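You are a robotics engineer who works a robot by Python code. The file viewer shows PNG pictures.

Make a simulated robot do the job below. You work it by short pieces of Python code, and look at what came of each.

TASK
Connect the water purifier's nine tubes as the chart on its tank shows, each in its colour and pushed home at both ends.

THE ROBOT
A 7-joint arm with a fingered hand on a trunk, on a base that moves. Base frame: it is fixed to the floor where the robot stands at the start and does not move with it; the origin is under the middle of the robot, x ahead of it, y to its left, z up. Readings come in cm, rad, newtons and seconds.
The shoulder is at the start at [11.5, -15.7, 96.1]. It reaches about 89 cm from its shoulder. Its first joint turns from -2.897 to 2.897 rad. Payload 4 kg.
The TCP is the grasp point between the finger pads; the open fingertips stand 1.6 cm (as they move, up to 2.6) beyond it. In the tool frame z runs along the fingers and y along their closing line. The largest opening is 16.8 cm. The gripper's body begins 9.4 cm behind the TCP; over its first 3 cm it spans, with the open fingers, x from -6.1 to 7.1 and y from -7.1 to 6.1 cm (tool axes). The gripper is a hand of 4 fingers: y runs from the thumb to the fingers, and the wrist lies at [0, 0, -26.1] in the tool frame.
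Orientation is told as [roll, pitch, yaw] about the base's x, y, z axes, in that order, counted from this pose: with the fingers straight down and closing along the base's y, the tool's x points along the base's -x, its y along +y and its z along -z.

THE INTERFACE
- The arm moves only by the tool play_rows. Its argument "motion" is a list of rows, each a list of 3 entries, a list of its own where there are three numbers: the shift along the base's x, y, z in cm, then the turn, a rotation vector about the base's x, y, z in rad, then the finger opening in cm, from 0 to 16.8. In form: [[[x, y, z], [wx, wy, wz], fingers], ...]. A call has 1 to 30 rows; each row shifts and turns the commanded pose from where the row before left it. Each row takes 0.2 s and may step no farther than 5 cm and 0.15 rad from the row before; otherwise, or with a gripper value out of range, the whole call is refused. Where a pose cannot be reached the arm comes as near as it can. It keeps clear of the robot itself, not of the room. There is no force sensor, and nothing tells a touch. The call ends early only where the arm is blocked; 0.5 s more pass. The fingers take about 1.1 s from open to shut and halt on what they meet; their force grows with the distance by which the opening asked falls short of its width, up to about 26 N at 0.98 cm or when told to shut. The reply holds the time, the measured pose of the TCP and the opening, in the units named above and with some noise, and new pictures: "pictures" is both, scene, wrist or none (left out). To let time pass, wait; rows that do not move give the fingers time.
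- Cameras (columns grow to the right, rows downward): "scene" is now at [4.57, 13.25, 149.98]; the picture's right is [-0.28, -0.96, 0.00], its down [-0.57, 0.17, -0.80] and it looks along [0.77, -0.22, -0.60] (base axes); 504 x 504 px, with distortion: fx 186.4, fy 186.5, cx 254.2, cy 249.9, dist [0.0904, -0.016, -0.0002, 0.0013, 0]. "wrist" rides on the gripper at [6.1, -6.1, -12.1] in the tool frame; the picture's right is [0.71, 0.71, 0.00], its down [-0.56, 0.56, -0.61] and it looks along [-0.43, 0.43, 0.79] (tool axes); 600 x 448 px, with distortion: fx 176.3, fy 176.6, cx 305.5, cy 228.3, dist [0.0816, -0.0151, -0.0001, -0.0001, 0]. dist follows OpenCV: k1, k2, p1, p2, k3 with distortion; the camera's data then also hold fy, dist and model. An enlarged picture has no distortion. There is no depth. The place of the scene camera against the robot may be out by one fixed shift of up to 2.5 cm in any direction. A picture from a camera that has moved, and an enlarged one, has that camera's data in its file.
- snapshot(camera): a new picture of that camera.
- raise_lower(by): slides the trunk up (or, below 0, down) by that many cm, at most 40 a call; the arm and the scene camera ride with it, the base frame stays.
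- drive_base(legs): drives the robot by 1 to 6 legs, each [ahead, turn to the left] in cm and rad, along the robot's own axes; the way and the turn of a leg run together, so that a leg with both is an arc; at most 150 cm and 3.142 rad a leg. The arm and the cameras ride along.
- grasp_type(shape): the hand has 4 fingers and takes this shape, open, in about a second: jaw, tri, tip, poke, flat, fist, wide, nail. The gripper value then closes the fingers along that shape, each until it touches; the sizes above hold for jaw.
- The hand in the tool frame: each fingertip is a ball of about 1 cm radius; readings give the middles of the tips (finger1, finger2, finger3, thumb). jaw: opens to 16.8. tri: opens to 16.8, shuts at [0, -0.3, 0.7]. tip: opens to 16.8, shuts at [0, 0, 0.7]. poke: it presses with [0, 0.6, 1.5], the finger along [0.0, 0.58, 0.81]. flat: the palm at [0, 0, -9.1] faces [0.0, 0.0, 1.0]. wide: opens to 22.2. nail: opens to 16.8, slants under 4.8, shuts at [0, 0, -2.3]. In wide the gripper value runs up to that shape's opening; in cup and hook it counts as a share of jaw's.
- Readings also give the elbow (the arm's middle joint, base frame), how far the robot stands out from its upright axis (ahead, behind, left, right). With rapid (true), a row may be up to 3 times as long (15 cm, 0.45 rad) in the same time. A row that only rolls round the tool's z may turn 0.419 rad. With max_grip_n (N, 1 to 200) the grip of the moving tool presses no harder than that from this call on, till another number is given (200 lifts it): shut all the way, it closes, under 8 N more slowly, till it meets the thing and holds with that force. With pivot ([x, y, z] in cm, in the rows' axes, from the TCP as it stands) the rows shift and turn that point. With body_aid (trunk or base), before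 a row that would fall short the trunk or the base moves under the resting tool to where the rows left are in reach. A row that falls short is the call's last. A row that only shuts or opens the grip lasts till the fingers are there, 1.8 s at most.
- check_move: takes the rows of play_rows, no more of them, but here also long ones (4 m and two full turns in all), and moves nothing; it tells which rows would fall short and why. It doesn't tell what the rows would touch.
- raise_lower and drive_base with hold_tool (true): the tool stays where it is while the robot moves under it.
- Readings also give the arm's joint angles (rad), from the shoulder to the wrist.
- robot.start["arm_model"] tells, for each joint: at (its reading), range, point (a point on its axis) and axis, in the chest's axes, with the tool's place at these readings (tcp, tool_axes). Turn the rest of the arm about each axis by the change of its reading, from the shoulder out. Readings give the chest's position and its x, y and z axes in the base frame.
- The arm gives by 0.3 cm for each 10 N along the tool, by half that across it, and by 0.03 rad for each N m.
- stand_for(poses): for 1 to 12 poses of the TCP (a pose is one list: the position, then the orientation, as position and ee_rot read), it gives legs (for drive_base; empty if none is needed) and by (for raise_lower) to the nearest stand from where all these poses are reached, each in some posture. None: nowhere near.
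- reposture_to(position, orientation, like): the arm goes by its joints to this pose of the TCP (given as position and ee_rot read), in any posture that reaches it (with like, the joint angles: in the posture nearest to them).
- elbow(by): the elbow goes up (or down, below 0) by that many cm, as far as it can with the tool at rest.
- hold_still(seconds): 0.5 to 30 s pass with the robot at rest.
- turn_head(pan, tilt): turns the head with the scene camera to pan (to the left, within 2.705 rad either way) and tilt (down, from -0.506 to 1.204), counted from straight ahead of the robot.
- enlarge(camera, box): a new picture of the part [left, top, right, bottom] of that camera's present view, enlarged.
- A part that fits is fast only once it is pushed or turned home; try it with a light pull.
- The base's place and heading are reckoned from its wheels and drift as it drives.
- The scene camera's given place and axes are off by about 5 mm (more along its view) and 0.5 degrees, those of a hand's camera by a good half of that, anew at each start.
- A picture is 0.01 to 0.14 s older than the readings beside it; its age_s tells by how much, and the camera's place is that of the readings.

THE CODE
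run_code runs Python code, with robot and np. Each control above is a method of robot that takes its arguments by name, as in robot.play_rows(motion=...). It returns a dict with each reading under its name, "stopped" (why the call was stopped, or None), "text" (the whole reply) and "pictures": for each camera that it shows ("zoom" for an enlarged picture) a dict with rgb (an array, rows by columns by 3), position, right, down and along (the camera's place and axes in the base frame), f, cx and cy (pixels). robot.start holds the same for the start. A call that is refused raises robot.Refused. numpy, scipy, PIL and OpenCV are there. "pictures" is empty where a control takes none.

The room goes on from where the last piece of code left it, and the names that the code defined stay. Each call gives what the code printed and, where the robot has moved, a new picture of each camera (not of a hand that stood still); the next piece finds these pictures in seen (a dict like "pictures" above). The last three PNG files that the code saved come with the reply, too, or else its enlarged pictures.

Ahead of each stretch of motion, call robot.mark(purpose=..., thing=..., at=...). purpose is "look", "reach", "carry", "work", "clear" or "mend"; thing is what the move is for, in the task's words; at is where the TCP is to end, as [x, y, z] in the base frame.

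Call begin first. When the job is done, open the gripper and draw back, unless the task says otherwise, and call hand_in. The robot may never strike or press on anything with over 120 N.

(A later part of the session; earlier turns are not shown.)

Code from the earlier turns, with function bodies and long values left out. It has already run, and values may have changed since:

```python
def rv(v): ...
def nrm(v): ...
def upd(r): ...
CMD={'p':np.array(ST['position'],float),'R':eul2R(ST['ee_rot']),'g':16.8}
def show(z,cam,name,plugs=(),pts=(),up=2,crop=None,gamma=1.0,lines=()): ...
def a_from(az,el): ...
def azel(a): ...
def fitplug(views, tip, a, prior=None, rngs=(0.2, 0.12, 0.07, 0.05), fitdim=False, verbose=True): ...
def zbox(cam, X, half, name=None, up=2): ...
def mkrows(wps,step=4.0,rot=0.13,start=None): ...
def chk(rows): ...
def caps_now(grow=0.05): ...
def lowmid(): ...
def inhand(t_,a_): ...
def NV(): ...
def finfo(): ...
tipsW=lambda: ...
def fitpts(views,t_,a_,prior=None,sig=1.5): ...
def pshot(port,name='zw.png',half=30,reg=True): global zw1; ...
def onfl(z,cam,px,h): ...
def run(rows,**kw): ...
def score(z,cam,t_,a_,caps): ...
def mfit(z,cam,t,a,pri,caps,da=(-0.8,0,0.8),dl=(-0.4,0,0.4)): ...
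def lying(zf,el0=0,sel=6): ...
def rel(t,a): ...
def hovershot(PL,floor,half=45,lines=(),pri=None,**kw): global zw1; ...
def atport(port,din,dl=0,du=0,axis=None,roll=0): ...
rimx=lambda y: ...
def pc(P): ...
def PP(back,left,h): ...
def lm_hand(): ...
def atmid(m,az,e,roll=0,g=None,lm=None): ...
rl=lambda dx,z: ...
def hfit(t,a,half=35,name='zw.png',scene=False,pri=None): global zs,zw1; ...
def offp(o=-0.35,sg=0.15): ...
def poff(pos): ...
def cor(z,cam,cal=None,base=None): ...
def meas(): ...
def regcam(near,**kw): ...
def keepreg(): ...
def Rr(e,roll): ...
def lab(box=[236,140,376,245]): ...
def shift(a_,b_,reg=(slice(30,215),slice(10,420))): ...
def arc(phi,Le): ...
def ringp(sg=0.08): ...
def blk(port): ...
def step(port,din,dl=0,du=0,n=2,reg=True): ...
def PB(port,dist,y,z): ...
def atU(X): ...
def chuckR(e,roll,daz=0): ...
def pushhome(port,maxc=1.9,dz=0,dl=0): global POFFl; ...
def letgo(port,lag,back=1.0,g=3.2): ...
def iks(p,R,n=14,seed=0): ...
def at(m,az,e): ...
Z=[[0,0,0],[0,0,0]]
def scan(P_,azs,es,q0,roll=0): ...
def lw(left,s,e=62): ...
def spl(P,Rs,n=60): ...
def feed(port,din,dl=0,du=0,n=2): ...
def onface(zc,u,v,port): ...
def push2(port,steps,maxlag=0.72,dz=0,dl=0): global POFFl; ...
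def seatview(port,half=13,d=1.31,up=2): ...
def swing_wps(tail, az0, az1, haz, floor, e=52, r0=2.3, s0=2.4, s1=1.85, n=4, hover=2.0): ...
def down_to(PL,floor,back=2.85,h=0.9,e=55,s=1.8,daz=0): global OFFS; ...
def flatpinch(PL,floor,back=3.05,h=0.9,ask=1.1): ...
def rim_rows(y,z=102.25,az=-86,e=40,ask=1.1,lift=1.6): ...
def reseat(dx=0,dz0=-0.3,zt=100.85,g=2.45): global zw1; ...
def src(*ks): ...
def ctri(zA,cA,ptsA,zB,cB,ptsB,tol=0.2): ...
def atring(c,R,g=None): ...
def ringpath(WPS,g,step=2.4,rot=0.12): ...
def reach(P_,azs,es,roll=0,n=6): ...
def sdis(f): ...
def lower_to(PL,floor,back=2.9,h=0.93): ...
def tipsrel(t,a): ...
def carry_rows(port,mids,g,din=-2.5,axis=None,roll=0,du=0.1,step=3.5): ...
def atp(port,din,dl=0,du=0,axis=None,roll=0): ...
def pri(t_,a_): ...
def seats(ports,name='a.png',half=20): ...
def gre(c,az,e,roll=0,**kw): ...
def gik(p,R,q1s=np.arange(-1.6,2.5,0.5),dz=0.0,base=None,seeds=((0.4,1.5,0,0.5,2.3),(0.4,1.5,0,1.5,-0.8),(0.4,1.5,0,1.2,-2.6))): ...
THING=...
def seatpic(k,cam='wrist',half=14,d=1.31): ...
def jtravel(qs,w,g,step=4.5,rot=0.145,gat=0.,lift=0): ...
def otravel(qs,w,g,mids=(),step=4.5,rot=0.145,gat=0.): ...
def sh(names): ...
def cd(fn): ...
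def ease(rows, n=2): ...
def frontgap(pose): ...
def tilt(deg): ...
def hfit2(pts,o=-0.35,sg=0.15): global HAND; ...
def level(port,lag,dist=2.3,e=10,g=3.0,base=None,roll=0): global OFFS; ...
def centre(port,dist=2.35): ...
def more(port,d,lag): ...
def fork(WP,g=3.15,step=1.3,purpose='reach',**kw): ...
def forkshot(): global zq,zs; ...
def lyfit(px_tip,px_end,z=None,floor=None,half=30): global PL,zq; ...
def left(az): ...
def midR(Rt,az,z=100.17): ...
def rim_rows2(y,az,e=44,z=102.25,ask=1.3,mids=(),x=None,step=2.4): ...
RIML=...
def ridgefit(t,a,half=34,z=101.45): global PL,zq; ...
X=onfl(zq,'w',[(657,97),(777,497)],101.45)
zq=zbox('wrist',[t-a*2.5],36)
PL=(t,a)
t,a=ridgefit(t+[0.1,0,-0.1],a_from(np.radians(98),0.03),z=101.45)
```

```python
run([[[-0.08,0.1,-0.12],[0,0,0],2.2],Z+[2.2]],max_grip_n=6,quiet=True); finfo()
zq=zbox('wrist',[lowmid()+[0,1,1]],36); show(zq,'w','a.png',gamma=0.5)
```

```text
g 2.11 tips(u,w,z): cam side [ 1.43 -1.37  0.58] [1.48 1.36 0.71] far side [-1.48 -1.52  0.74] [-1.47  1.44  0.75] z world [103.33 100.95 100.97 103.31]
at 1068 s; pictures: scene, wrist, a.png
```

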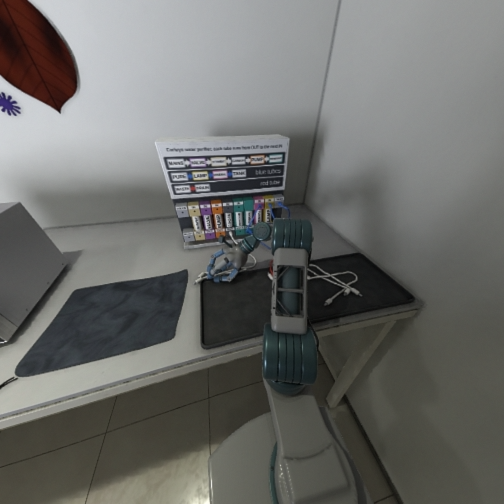

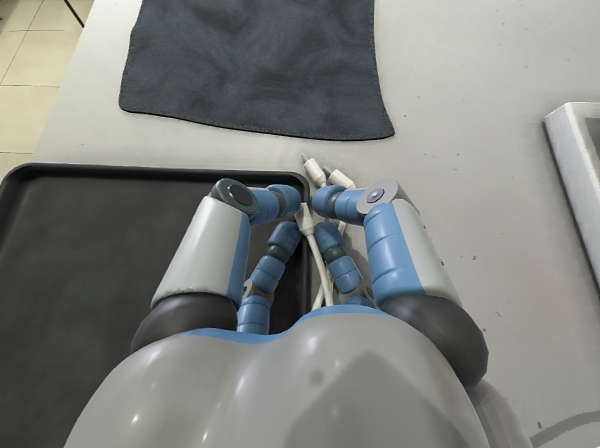

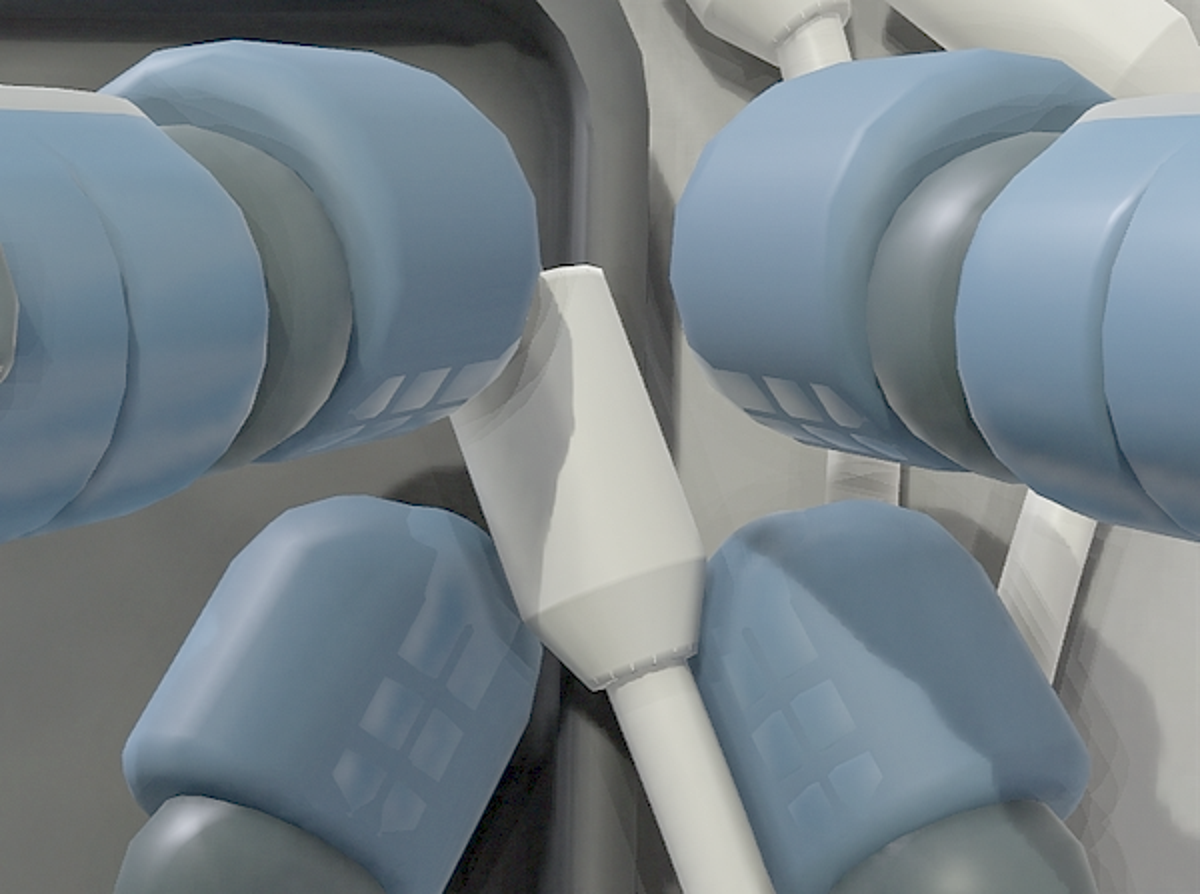

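```python
pts=[('front',(575,266)),('end',(640,663)),('end',(590,688)),('end',(696,655)),('side',(460,440)),('side',(518,605)),('side',(612,300)),('side',(698,535)),('rear',(610,574))]
t,a=fitpts([(zq,'w',pts)],t,a,prior=lambda t_,a_:[((t_-a_*2.6)[2]-101.5)/0.15]); tipsrel(t,a); print('hinge',t-a*4.11,'body',t-a*2.4)
Rt=tipsW()[1].copy(); OFFS=meas()[0]-CMD['p']; dR=meas()[1]@CMD['R'].T
def yawabout(X,deg,shift=(0,0,0),n=3):
    p,R=CMD['p'].copy(),CMD['R'].copy(); X=np.array(X,float)-OFFS; wps=[]
    for k in range(1,n+1):
        Q=rv(np.array([0,0,np.radians(deg)*k/n])); wps.append((X+Q@(p-X)+np.array(shift)*k/n,Q@R,None))
    return mkrows(wps,rot=0.145)
hx=(t-a*4.11)[0]
rows=yawabout(Rt,-19,[75.22-hx,0,0.0],n=4); c=chk(rows)
if 'every row' in c['text']:
    run(rows,max_grip_n=6); finfo()
    zq=zbox('wrist',[lowmid()+[0,1,1]],36); show(zq,'w','a.png',gamma=0.5,lines=RIML)
```

```text
fit [ 74.26  15.79 101.81] [108.7   3.5] res [-2.  -0.1  1.3  2.4 -1.2 -2.2  1.7  0.8 -0.6  1. ] sd [0.02 0.02 0.06] [0.28 1.19]
tips back,left,up [[2.28, -1.74, 1.66], [4.05, -1.32, -0.62], [3.07, 1.48, -0.66], [1.26, 0.8, 1.57]] dist [2.41 1.46 1.62 1.77]
hinge [ 75.58  11.9  101.56] body [ 75.03  13.52 101.67]
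4 rows: every row is in reach
t 1069.5 stop None cmd [ 75.6   12.73 102.25] read-cmd [-0.59  0.42  0.37] g 2.11 q [-0.    0.42  0.34  2.04 -1.09  0.49  1.41]
   err [-0.48  0.49  0.29] [-0.    0.01 -0.01]
g 2.11 tips(u,w,z): cam side [ 1.43 -1.37  0.58] [1.48 1.36 0.71] far side [-1.39 -1.47  0.75] [-1.47  1.44  0.75] z world [103.29 100.97 100.93 103.27]
at 1070 s; pictures: scene, wrist, a.png
```

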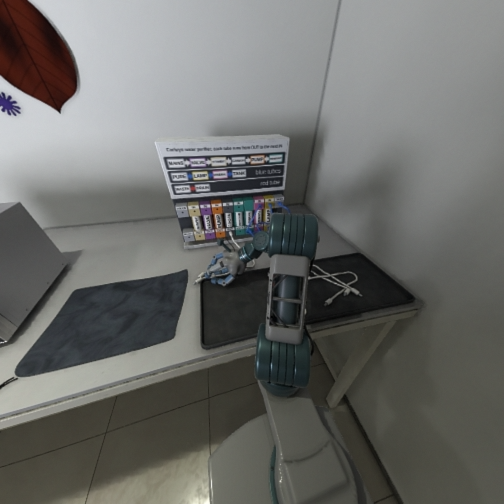

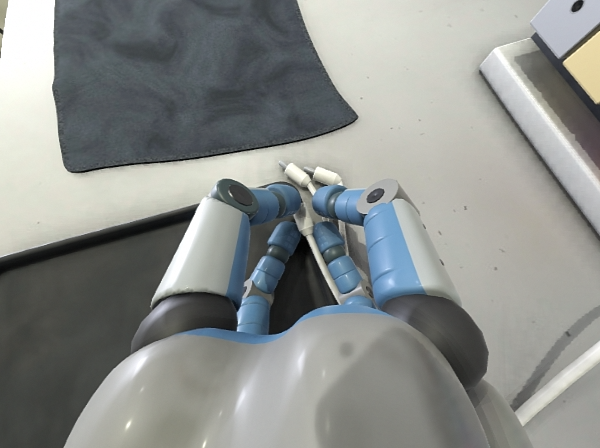

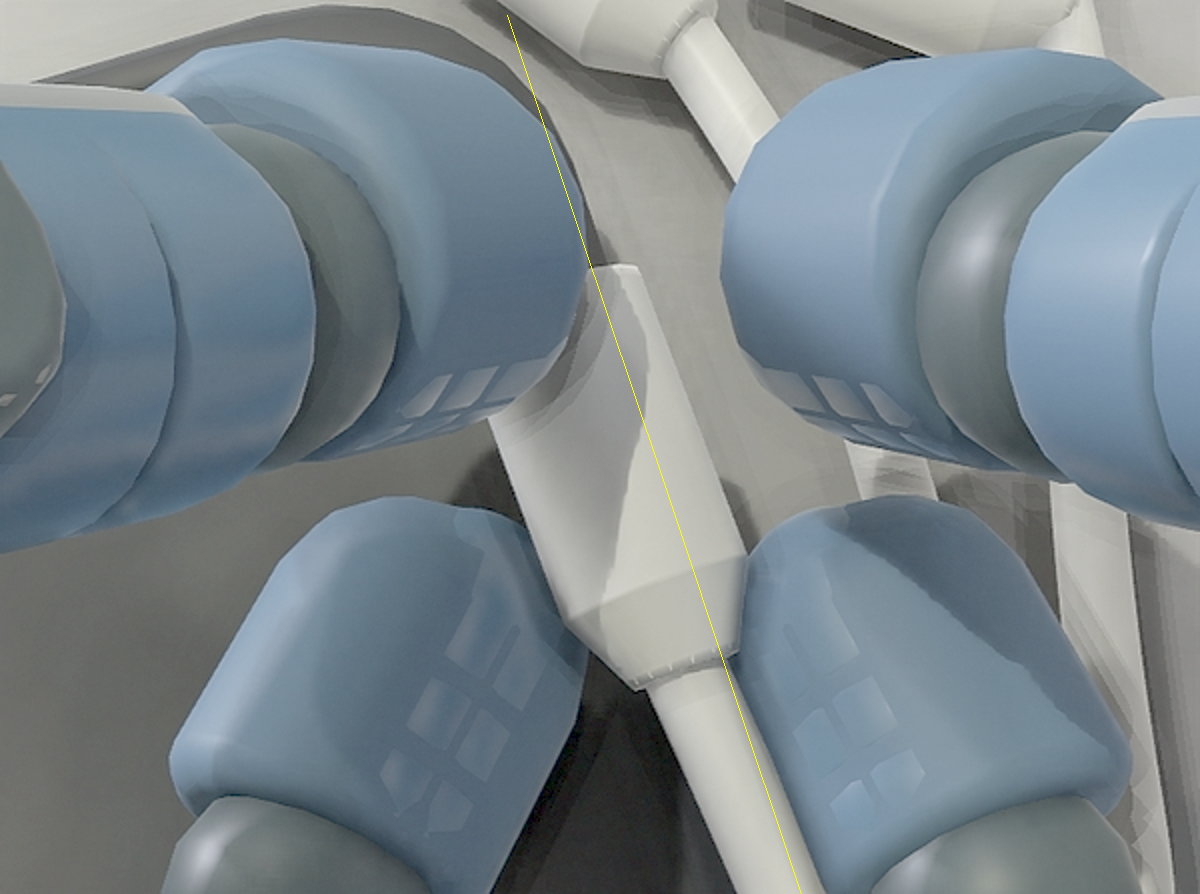

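```python
Rt=tipsW()[1].copy(); OFFS=meas()[0]-CMD['p']
rows=yawabout(Rt,18,[0.05,0.25,-0.1],n=4); c=chk(rows)
if 'every row' in c['text']:
    run(rows,max_grip_n=6); finfo()
    zq=zbox('wrist',[lowmid()+[0,1,1]],36); show(zq,'w','a.png',gamma=0.5,lines=RIML)
```

```text
4 rows: every row is in reach
t 1070.9 stop None cmd [ 75.49  12.55 102.15] read-cmd [-0.45  0.27  0.46] g 2.15 q [ 0.07  0.3   0.59  1.66 -1.32  0.7   1.48]
   err [-0.57  0.45  0.36] [-0.01  0.   -0.01]
g 2.15 tips(u,w,z): cam side [ 1.43 -1.37  0.58] [1.48 1.36 0.71] far side [-1.39 -1.47  0.75] [-1.38  1.41  0.71] z world [103.27 100.96 100.99 103.23]
at 1071 s; pictures: scene, wrist, a.png
```

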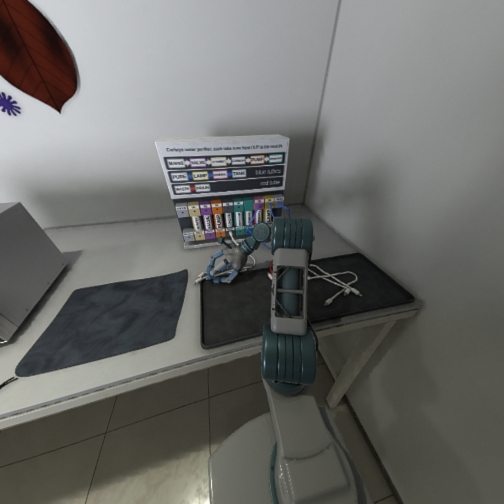

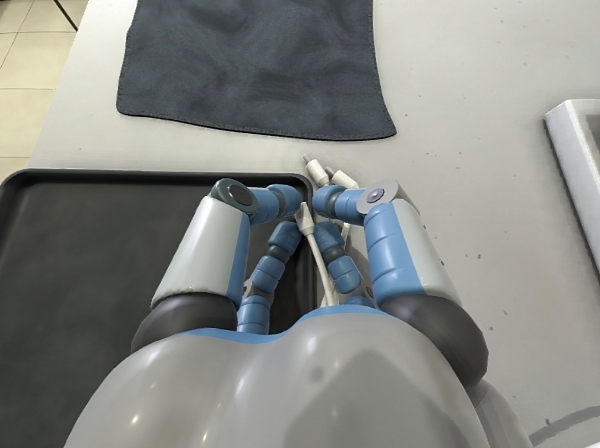

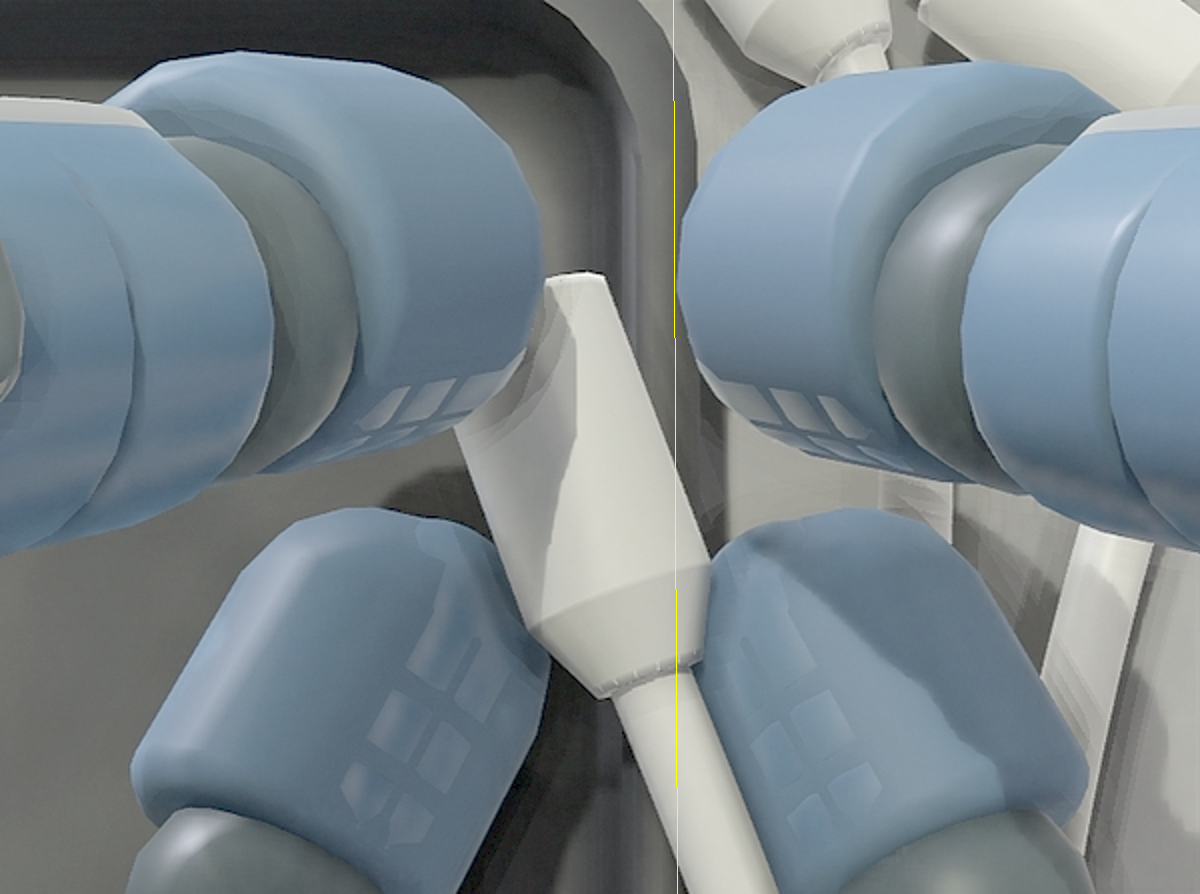

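```python
Rt=tipsW()[1].copy(); OFFS=meas()[0]-CMD['p']
rows=yawabout(Rt,-20,[0.0,-0.25,0.0],n=3); c=chk(rows)
if 'every row' in c['text']:
    run(rows+[[(left(70)*0.2+[0.05,0.15,0.12]).tolist(),[0,0,0],2.8],Z+[2.8]],max_grip_n=6); finfo()
    zq=zbox('wrist',[lowmid()+[0,1,1]],36); show(zq,'w','a.png',gamma=0.5,lines=RIML)
```

```text
3 rows: every row is in reach
t 1072.1 stop None cmd [ 75.54  13.   102.27] read-cmd [-0.56  0.42  0.48] g 2.81 q [-0.01  0.42  0.31  2.08 -1.07  0.46  1.41]
   err [-0.52  0.46  0.45] [ 0.    0.01 -0.  ]
g 2.81 tips(u,w,z): cam side [ 1.73 -1.65  0.54] [1.62 1.68 0.71] far side [-1.81 -1.78  0.73] [-1.73  1.65  0.66] z world [103.74 100.83 100.97 103.57]
at 1072 s; pictures: scene, wrist, a.png
```

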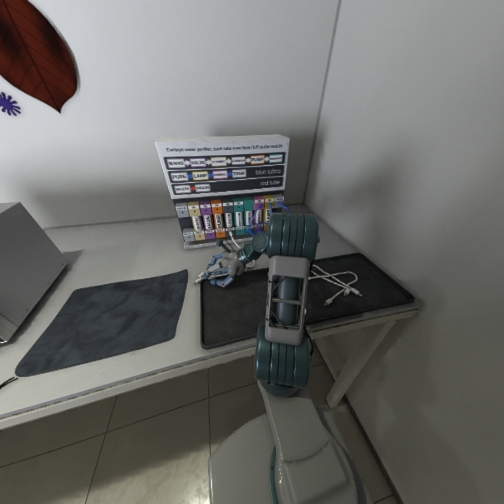

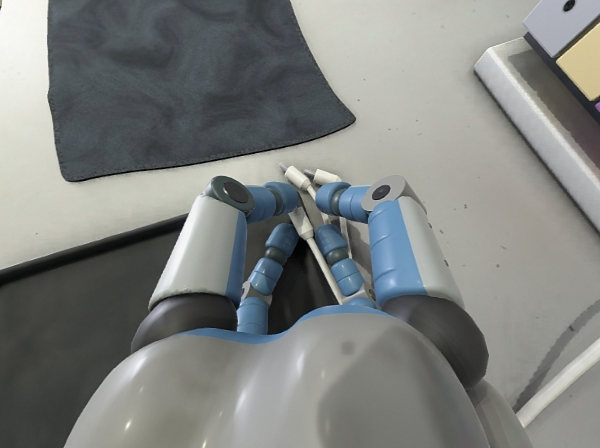

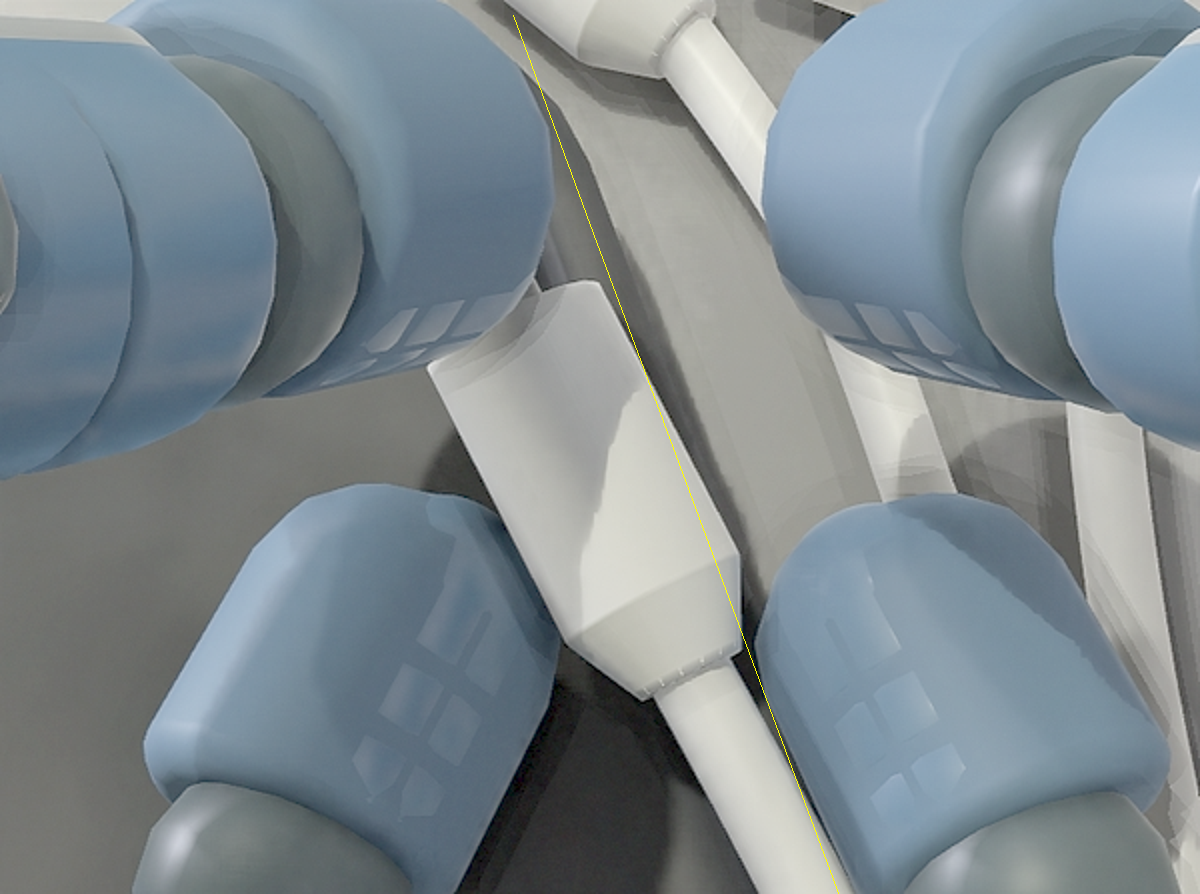

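```python
X=onfl(zq,'w',[(515,325),(690,677)],101.45); a=nrm(X[0]-X[1]); t=X[0]+a*1.31
t,a=fitplug([(zq,'w',caps_now(0.05))],t,a,prior=lambda t_,a_:[((t_-a_*2.6)[2]-101.45)/0.1,a_[2]/0.15]); PL=(t,a); tipsrel(t,a)
B=t-a*2.6; xr=rimx(B[1])+0.14; print('body',B,'ridge',xr,'hinge',t-a*4.11)
OFFS=meas()[0]-CMD['p']; daz=87-np.degrees(azel(a)[0])
rows=yawabout(B,daz,[xr-B[0]+0.05,0,0.1],n=3); c=chk(rows)
if 'every row' in c['text']:
    run(rows,max_grip_n=6); finfo()
    zq=zbox('wrist',[lowmid()+[0,1,1]],36); show(zq,'w','a.png',gamma=0.5,lines=RIML)
```

```text
fit tip [ 74.48  16.41 101.85] az,el [95.6  3.9] n [35] med 0.28 sd [0.01 0.01 0.12] [0.32 2.68] {}
tips back,left,up [[2.28, -2.4, 2.05], [4.33, -1.58, -0.72], [2.78, 1.49, -0.69], [0.73, 0.54, 1.78]] dist [3.16 1.74 1.64 1.86]
body [ 74.74  13.83 101.67] ridge 75.36692403126494 hinge [ 74.88  12.33 101.57]
3 rows: every row is in reach
t 1073.2 stop None cmd [ 76.16  12.96 102.37] read-cmd [-0.56  0.29  0.41] g 2.78 q [-0.05  0.47  0.22  2.2  -0.98  0.35  1.45]
   err [-0.45  0.46  0.24] [ 0.    0.01 -0.01]
g 2.78 tips(u,w,z): cam side [ 1.73 -1.65  0.54] [1.62 1.68 0.71] far side [-1.73 -1.71  0.61] [-1.73  1.65  0.66] z world [103.64 100.88 100.87 103.47]
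at 1073 s; pictures: scene, wrist, a.png
```

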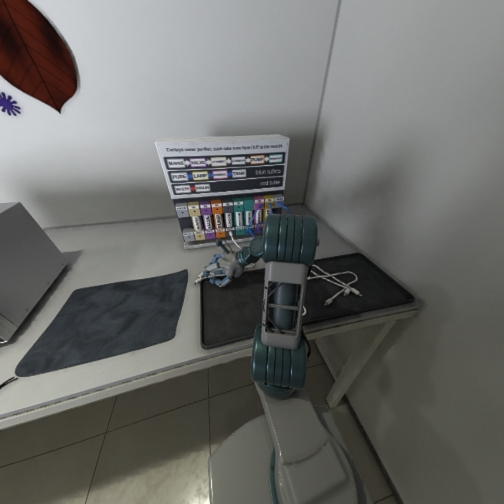

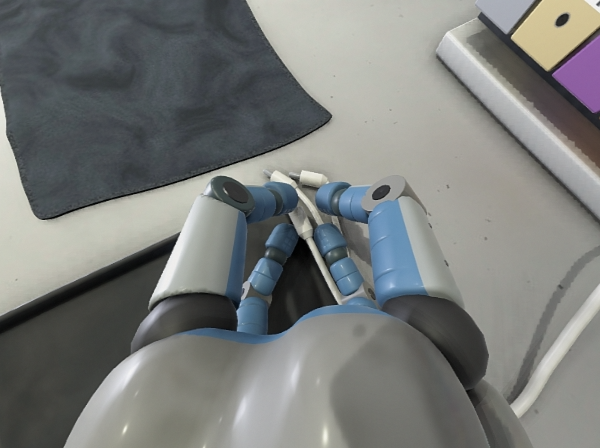

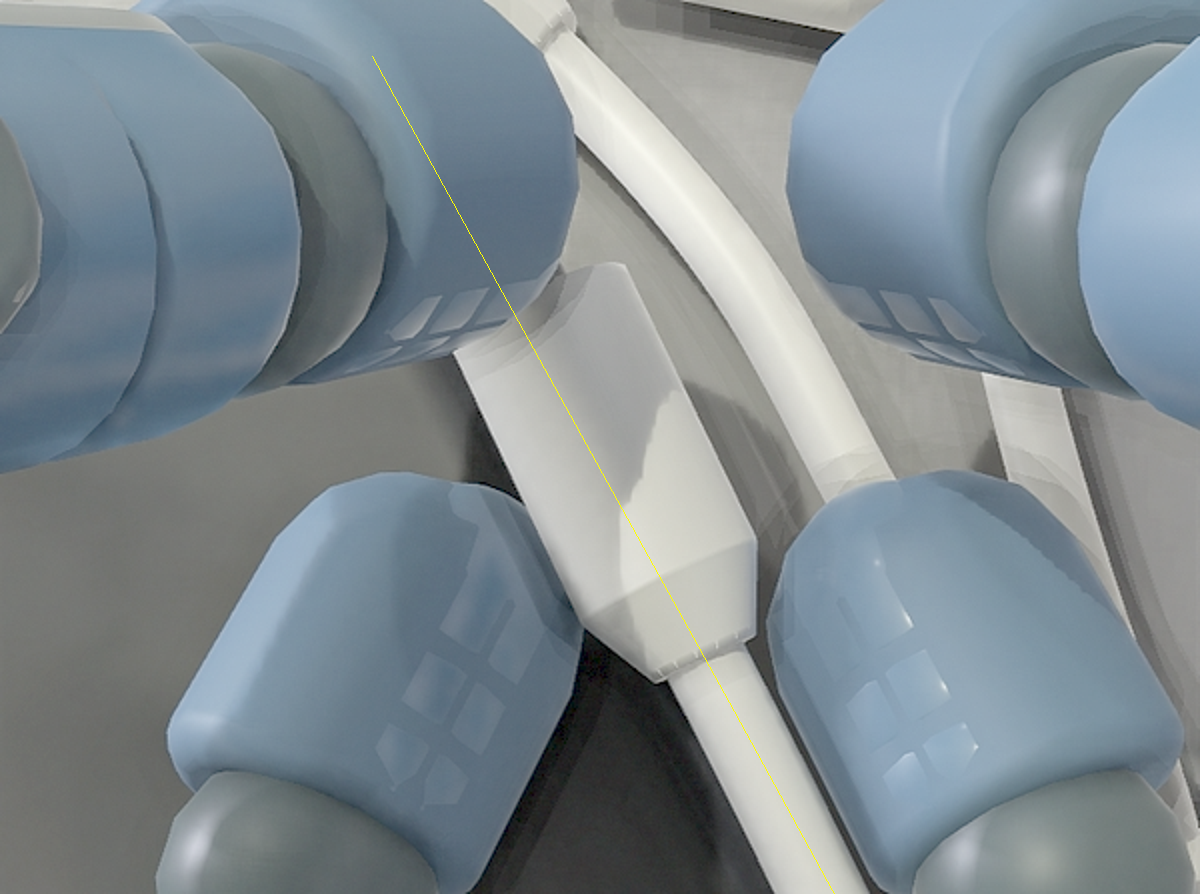

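```python
X=onfl(zq,'w',[(540,308),(705,660)],101.55); a=nrm(X[0]-X[1]); t=X[0]+a*1.31
t,a=fitplug([(zq,'w',caps_now(0.05))],t,a,prior=lambda t_,a_:[((t_-a_*2.6)[2]-101.5)/0.1,a_[2]/0.15]); PL=(t,a); tipsrel(t,a)
az=np.degrees(azel(a)[0]); haz=np.degrees(azel(meas()[1][:,2])[0]); print(az,haz)
OFFS=meas()[0]-CMD['p']; m0=lowmid(); m1=t-a*3.6+left(az)*0.25; m1[2]=m0[2]+0.03
rows=yawabout(m0,min(az+3,90)-haz,m1-m0,n=5); c=chk(rows)
if 'every row' in c['text']:
    run(rows,max_grip_n=6); finfo()
    zq=zbox('wrist',[lowmid()+[0,1,1]],36); show(zq,'w','a.png',[PL],gamma=0.5,lines=RIML)
```

```text
fit tip [ 75.7   16.45 101.82] az,el [85.2  5.4] n [35] med 0.26 sd [0.02 0.01 0.13] [0.33 2.83] {}
tips back,left,up [[2.22, -2.4, 2.04], [4.36, -1.56, -0.53], [2.9, 1.47, -0.68], [0.76, 0.58, 1.73]] dist [3.15 1.64 1.62 1.82]
85.22990664971984 60.19820596327495
5 rows: every row is in reach
t 1074.9 stop None cmd [ 75.6   13.02 102.4 ] read-cmd [-0.64  0.39  0.34] g 2.79 q [ 0.07  0.29  0.58  1.66 -1.31  0.69  1.49]
   err [-0.47  0.49  0.43] [-0.01  0.01 -0.01]
g 2.79 tips(u,w,z): cam side [ 1.73 -1.65  0.54] [1.62 1.68 0.71] far side [-1.7  -1.68  0.59] [-1.73  1.65  0.66] z world [103.83 101.11 101.07 103.66]
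at 1075 s; pictures: scene, wrist, a.png
```

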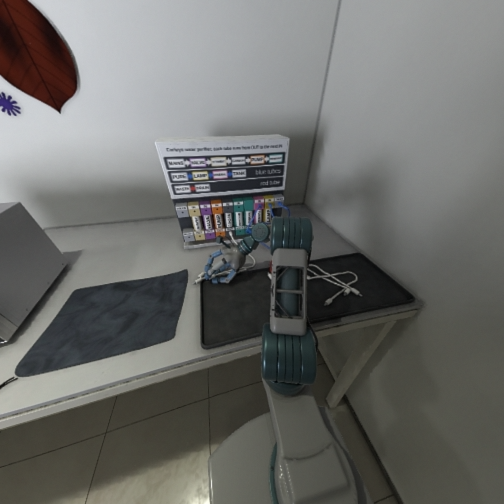

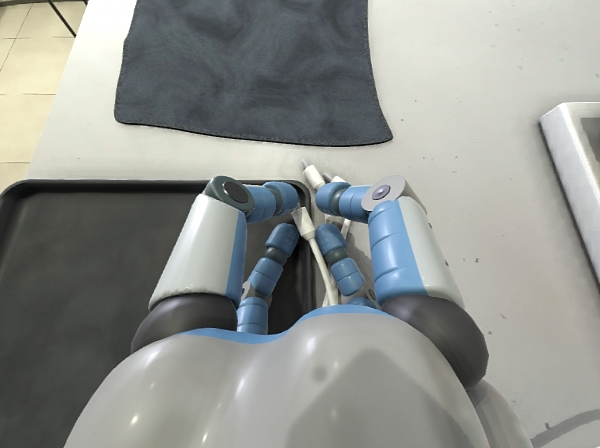

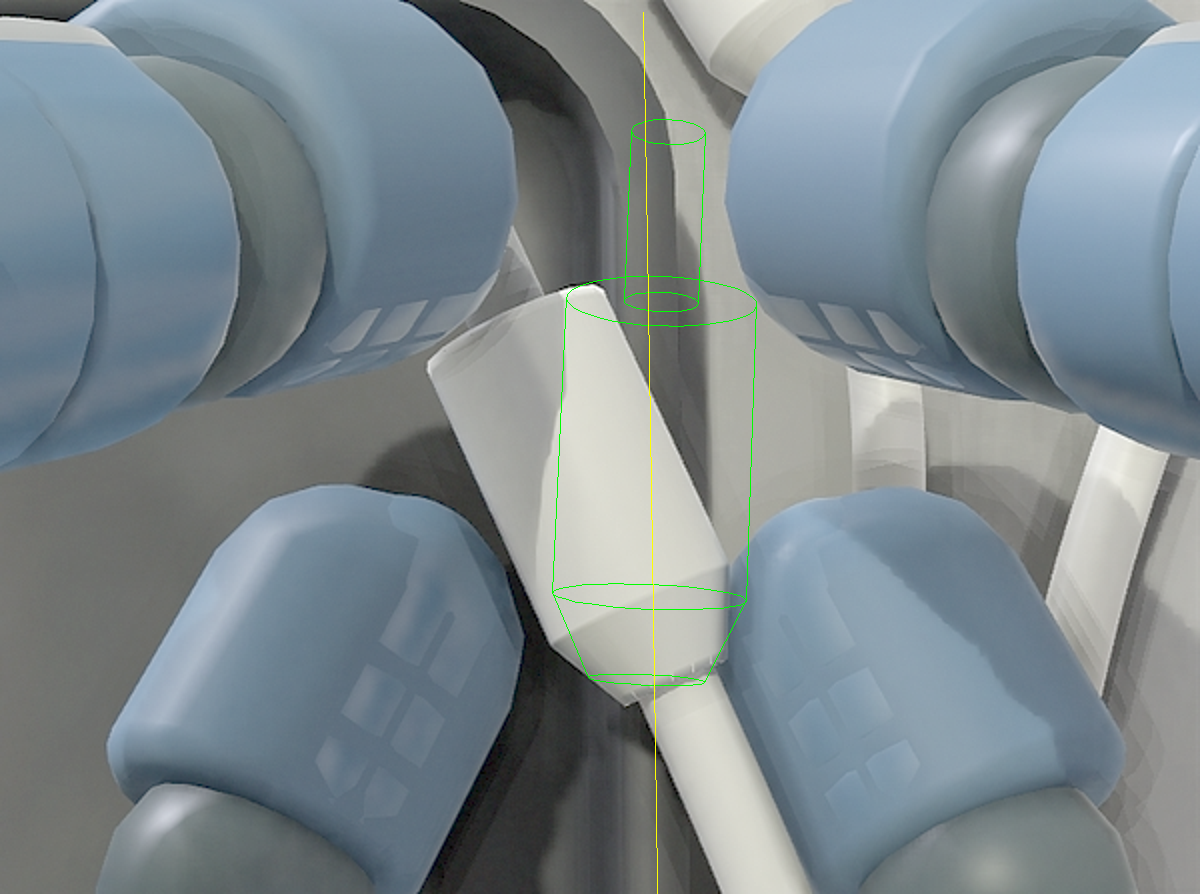

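```python
run([[[0.05,0,-0.1],[0,0,0],2.0],[[0,0,-0.05],[0,0,0],1.4],Z+[1.4]],max_grip_n=8,quiet=True); finfo()
zq=zbox('wrist',[lowmid()+[0,1,1]],36); show(zq,'w','a.png',gamma=0.5)
```

```text
g 1.7 tips(u,w,z): cam side [ 0.9  -0.83  0.32] [0.9  0.84 0.55] far side [-1.31 -1.34  0.55] [-1.25  1.25  0.55] z world [103.1  101.22 101.29 102.97]
at 1077 s; pictures: scene, wrist, a.png
```

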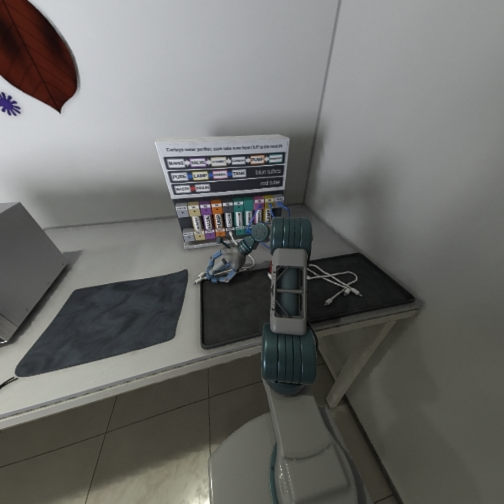

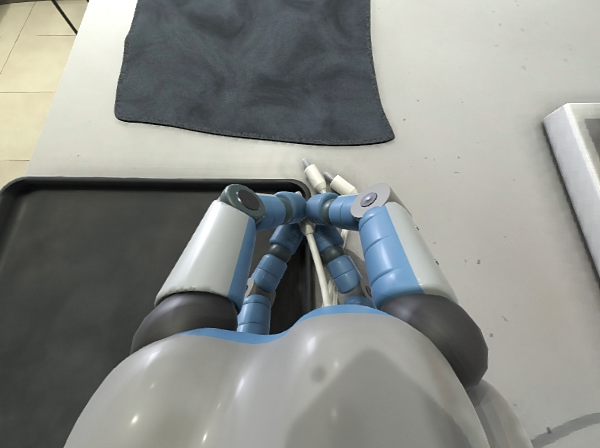

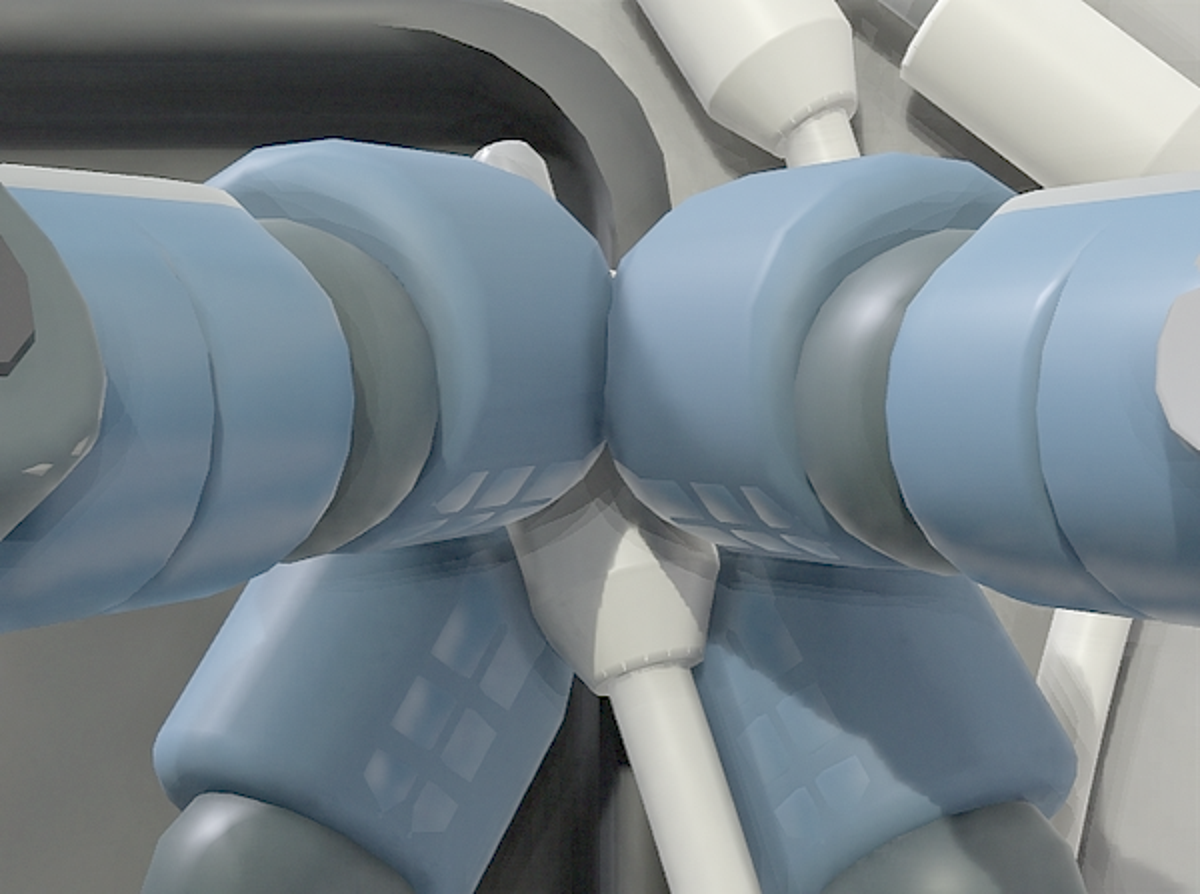

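```python
robot.mark(purpose='carry',thing=THING,at=(CMD['p']+[0,0,1.0]).tolist())
run([Z+[0.7],[[0,0,0.4],[0,0,0],0.7],[[0,0,0.6],[0,0,0],0.7]],max_grip_n=14,quiet=True); upd(robot.hold_still(seconds=1.0)); finfo()
zw1=zbox('wrist',[lowmid()+[0,1.3,1]],32); show(zw1,'w','a.png',gamma=0.5)
```

```text
g 1.73 tips(u,w,z): cam side [ 0.66 -0.71  0.21] [0.75 0.75 0.36] far side [-1.26 -1.33  0.6 ] [-1.19  1.27  0.66] z world [104.07 102.31 102.35 104.05]
at 1079 s; pictures: scene, wrist, a.png
```

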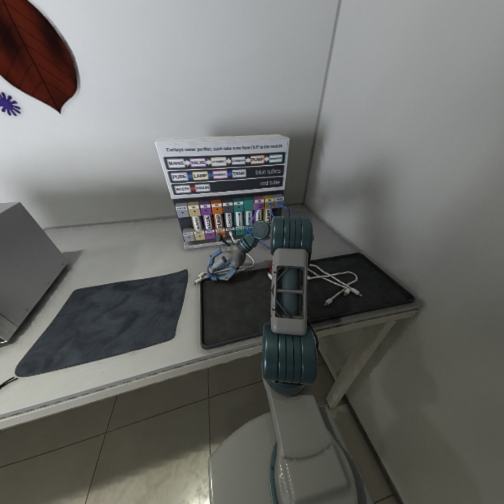

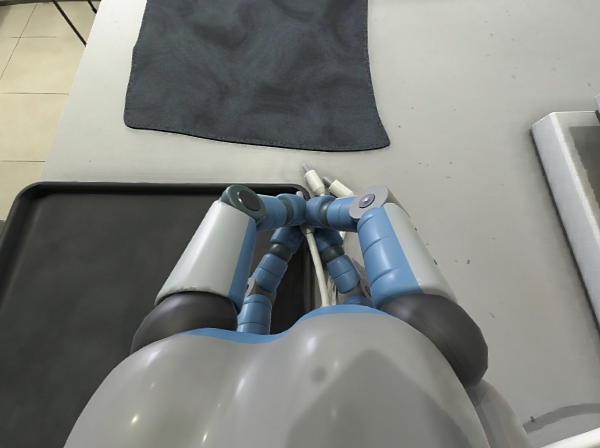

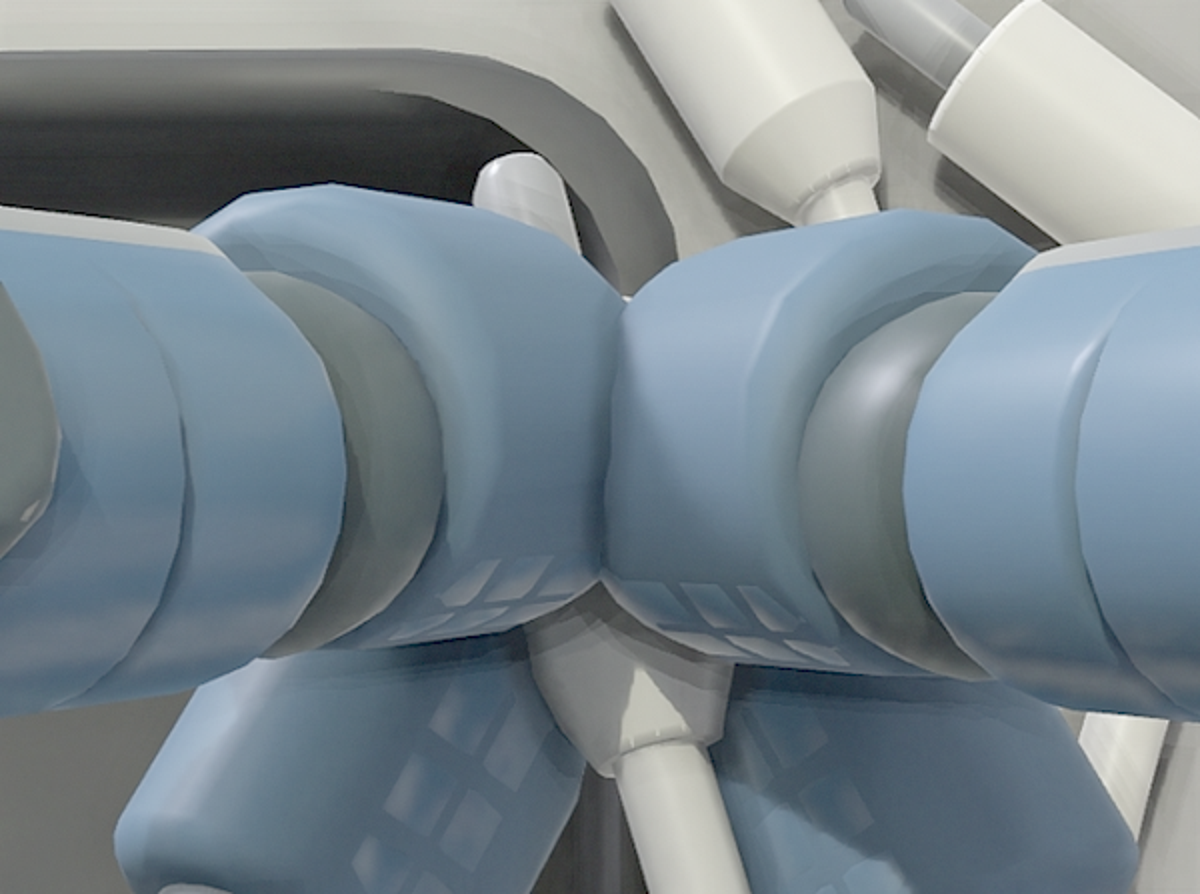

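```python
t0=lowmid()+a_from(np.radians(102),0)*3.5+[0,0,0.3]; HAND=inhand(t0,a_from(np.radians(102),-0.1))
t,a=hfit2([('tip',(512,154)),('pin',(474,198)),('pin',(567,190)),('pin',(580,250)),('front',(629,296)),('end',(655,737)),('end',(598,771)),('end',(722,738)),('side',(527,635)),('cone',(729,700))],-0.4,0.2); tipsrel(t,a)
show(zw1,'w','a.png',[(t,a)],gamma=0.5)
port='T3'; OFFS=np.array([-0.25,0.35,0.35])
for yaw in (0,6,12):
    ax=rv(np.array([0,0,np.radians(yaw)]))@NV(); w=atport(port,0.85,axis=ax); frontgap(w); print(np.degrees(azel(w[1][:,2])).round(1),gik(w[0],w[1])[:1])
```

```text
fit [ 74.58  16.74 102.68] [101.9   0.3] res [ 0.7  0.9 -0.5  1.1 -2.8 -0.6 -2.3  2.9 -5.5  2.3  0.4  1.9] sd [0.01 0.02 0.04] [0.15 0.78]
back 3.58 left 0.15 up -0.33 tip uwz [1.22 0.67 3.18] theta 38.5 lat 13.5
tips back,left,up [[2.92, -0.72, 1.41], [3.93, -1.1, -0.34], [3.23, 1.41, -0.31], [2.41, 0.66, 1.39]] dist [1.58 1.15 1.44 1.54]
[(0.48, 120.4), (0.71, 121.6), (0.87, 121.6), (0.99, 120.7), (1.07, 125.1)] cam gap 6.4 134.0
[-23.4 -35.3] [(0.8157924572220582, array([-0.6 ,  0.38,  0.58,  0.96,  0.65,  0.64,  2.11]))]
[(0.56, 120.4), (0.91, 121.6), (0.93, 120.7), (1.07, 121.6), (1.42, 118.6)] cam gap 6.8 134.0
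[-17.4 -35.3] [(0.8545969443262238, array([-0.6 ,  0.46,  0.49,  1.11,  0.44,  0.59,  2.15]))]
[(0.62, 120.4), (0.83, 120.7), (1.07, 121.6), (1.23, 121.6), (1.3, 122.1)] cam gap 7.1 134.0
[-11.4 -35.3] [(0.8520529810427488, array([-0.6 ,  0.55,  0.44,  1.18,  0.25,  0.57,  2.15]))]
at 1079 s; pictures: a.png
```

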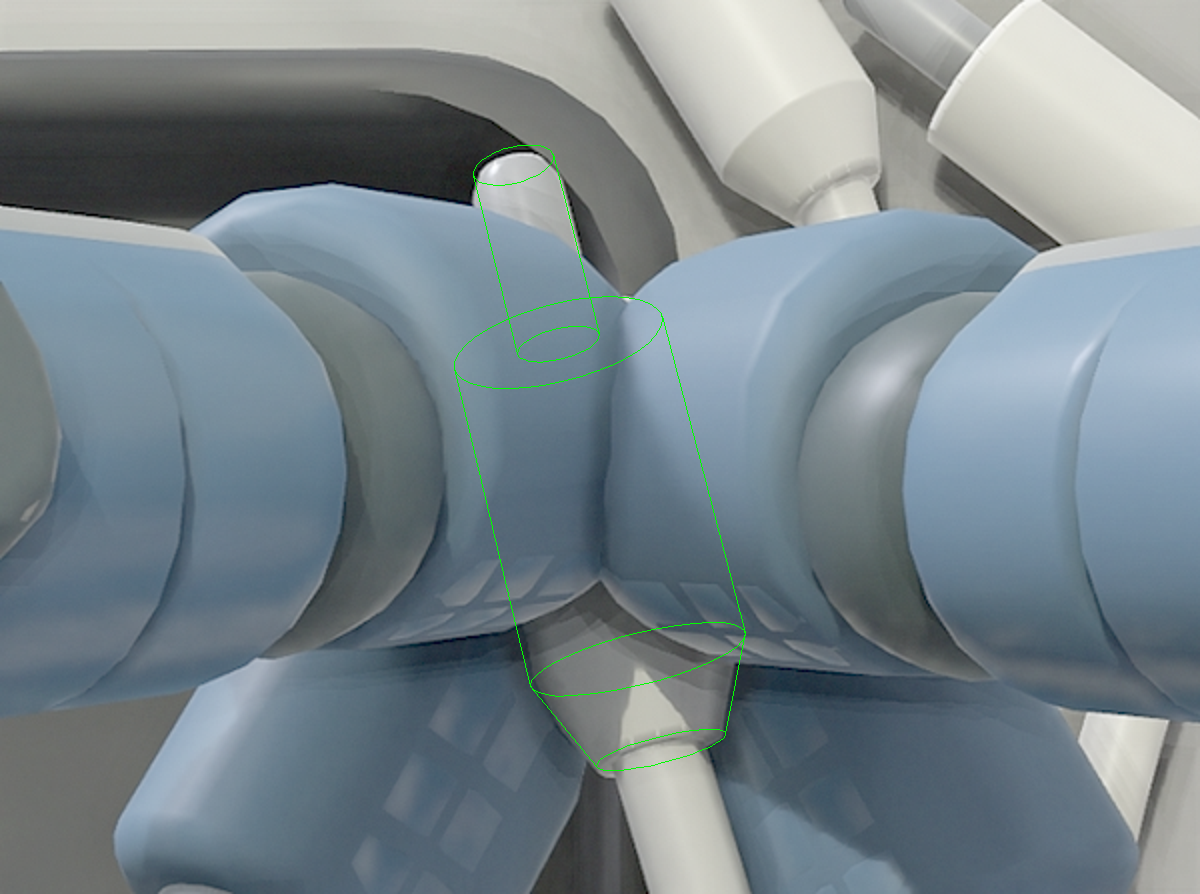

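```python
mids=[([76.3,12.5,108],78,38),([80,10.5,114],48,37),([86,8,119],8,36)]
rows,ok,w=carry_rows(port,mids,0.7,din=-4,axis=nrm(rv(np.array([0,0,np.radians(3)]))@tilt(1)),step=2.6); print(ok,w[0])
if ok:
    robot.mark(purpose='carry',thing=THING,at=w[0].tolist())
    r=run(ease(rows,1),max_grip_n=14); finfo()
    pshot(port)
    zs=zbox('scene',[[72,25,100],[100,-10,120]],15); show(zs,'s','a.png',gamma=0.8)
```

```text
14 rows: every row is in reach
True [ 92.64   6.71 119.83]
t 1082.7 stop None cmd [ 92.64   6.71 119.83] read-cmd [-0.63  0.5   0.43] g 1.73 q [-0.64  0.44  0.29  1.4   0.53  0.5   2.23]
   err [-0.63  0.49  0.41] [ 0.01 -0.   -0.01]
g 1.73 tips(u,w,z): cam side [ 0.66 -0.71  0.21] [0.75 0.75 0.36] far side [-1.26 -1.33  0.6 ] [-1.18  1.1   0.56] z world [120.77 119.1  118.79 120.51]
reg ['T3', 'T2', 'T4', 'T1', 'T5', 'T0'] [ 0.04 -0.07  0.02] sd [0.02 0.01 0.02] rms 0.43
tip-port [-4.35  0.05  0.17]
at 1083 s; pictures: scene, wrist, zw.png, a.png
```

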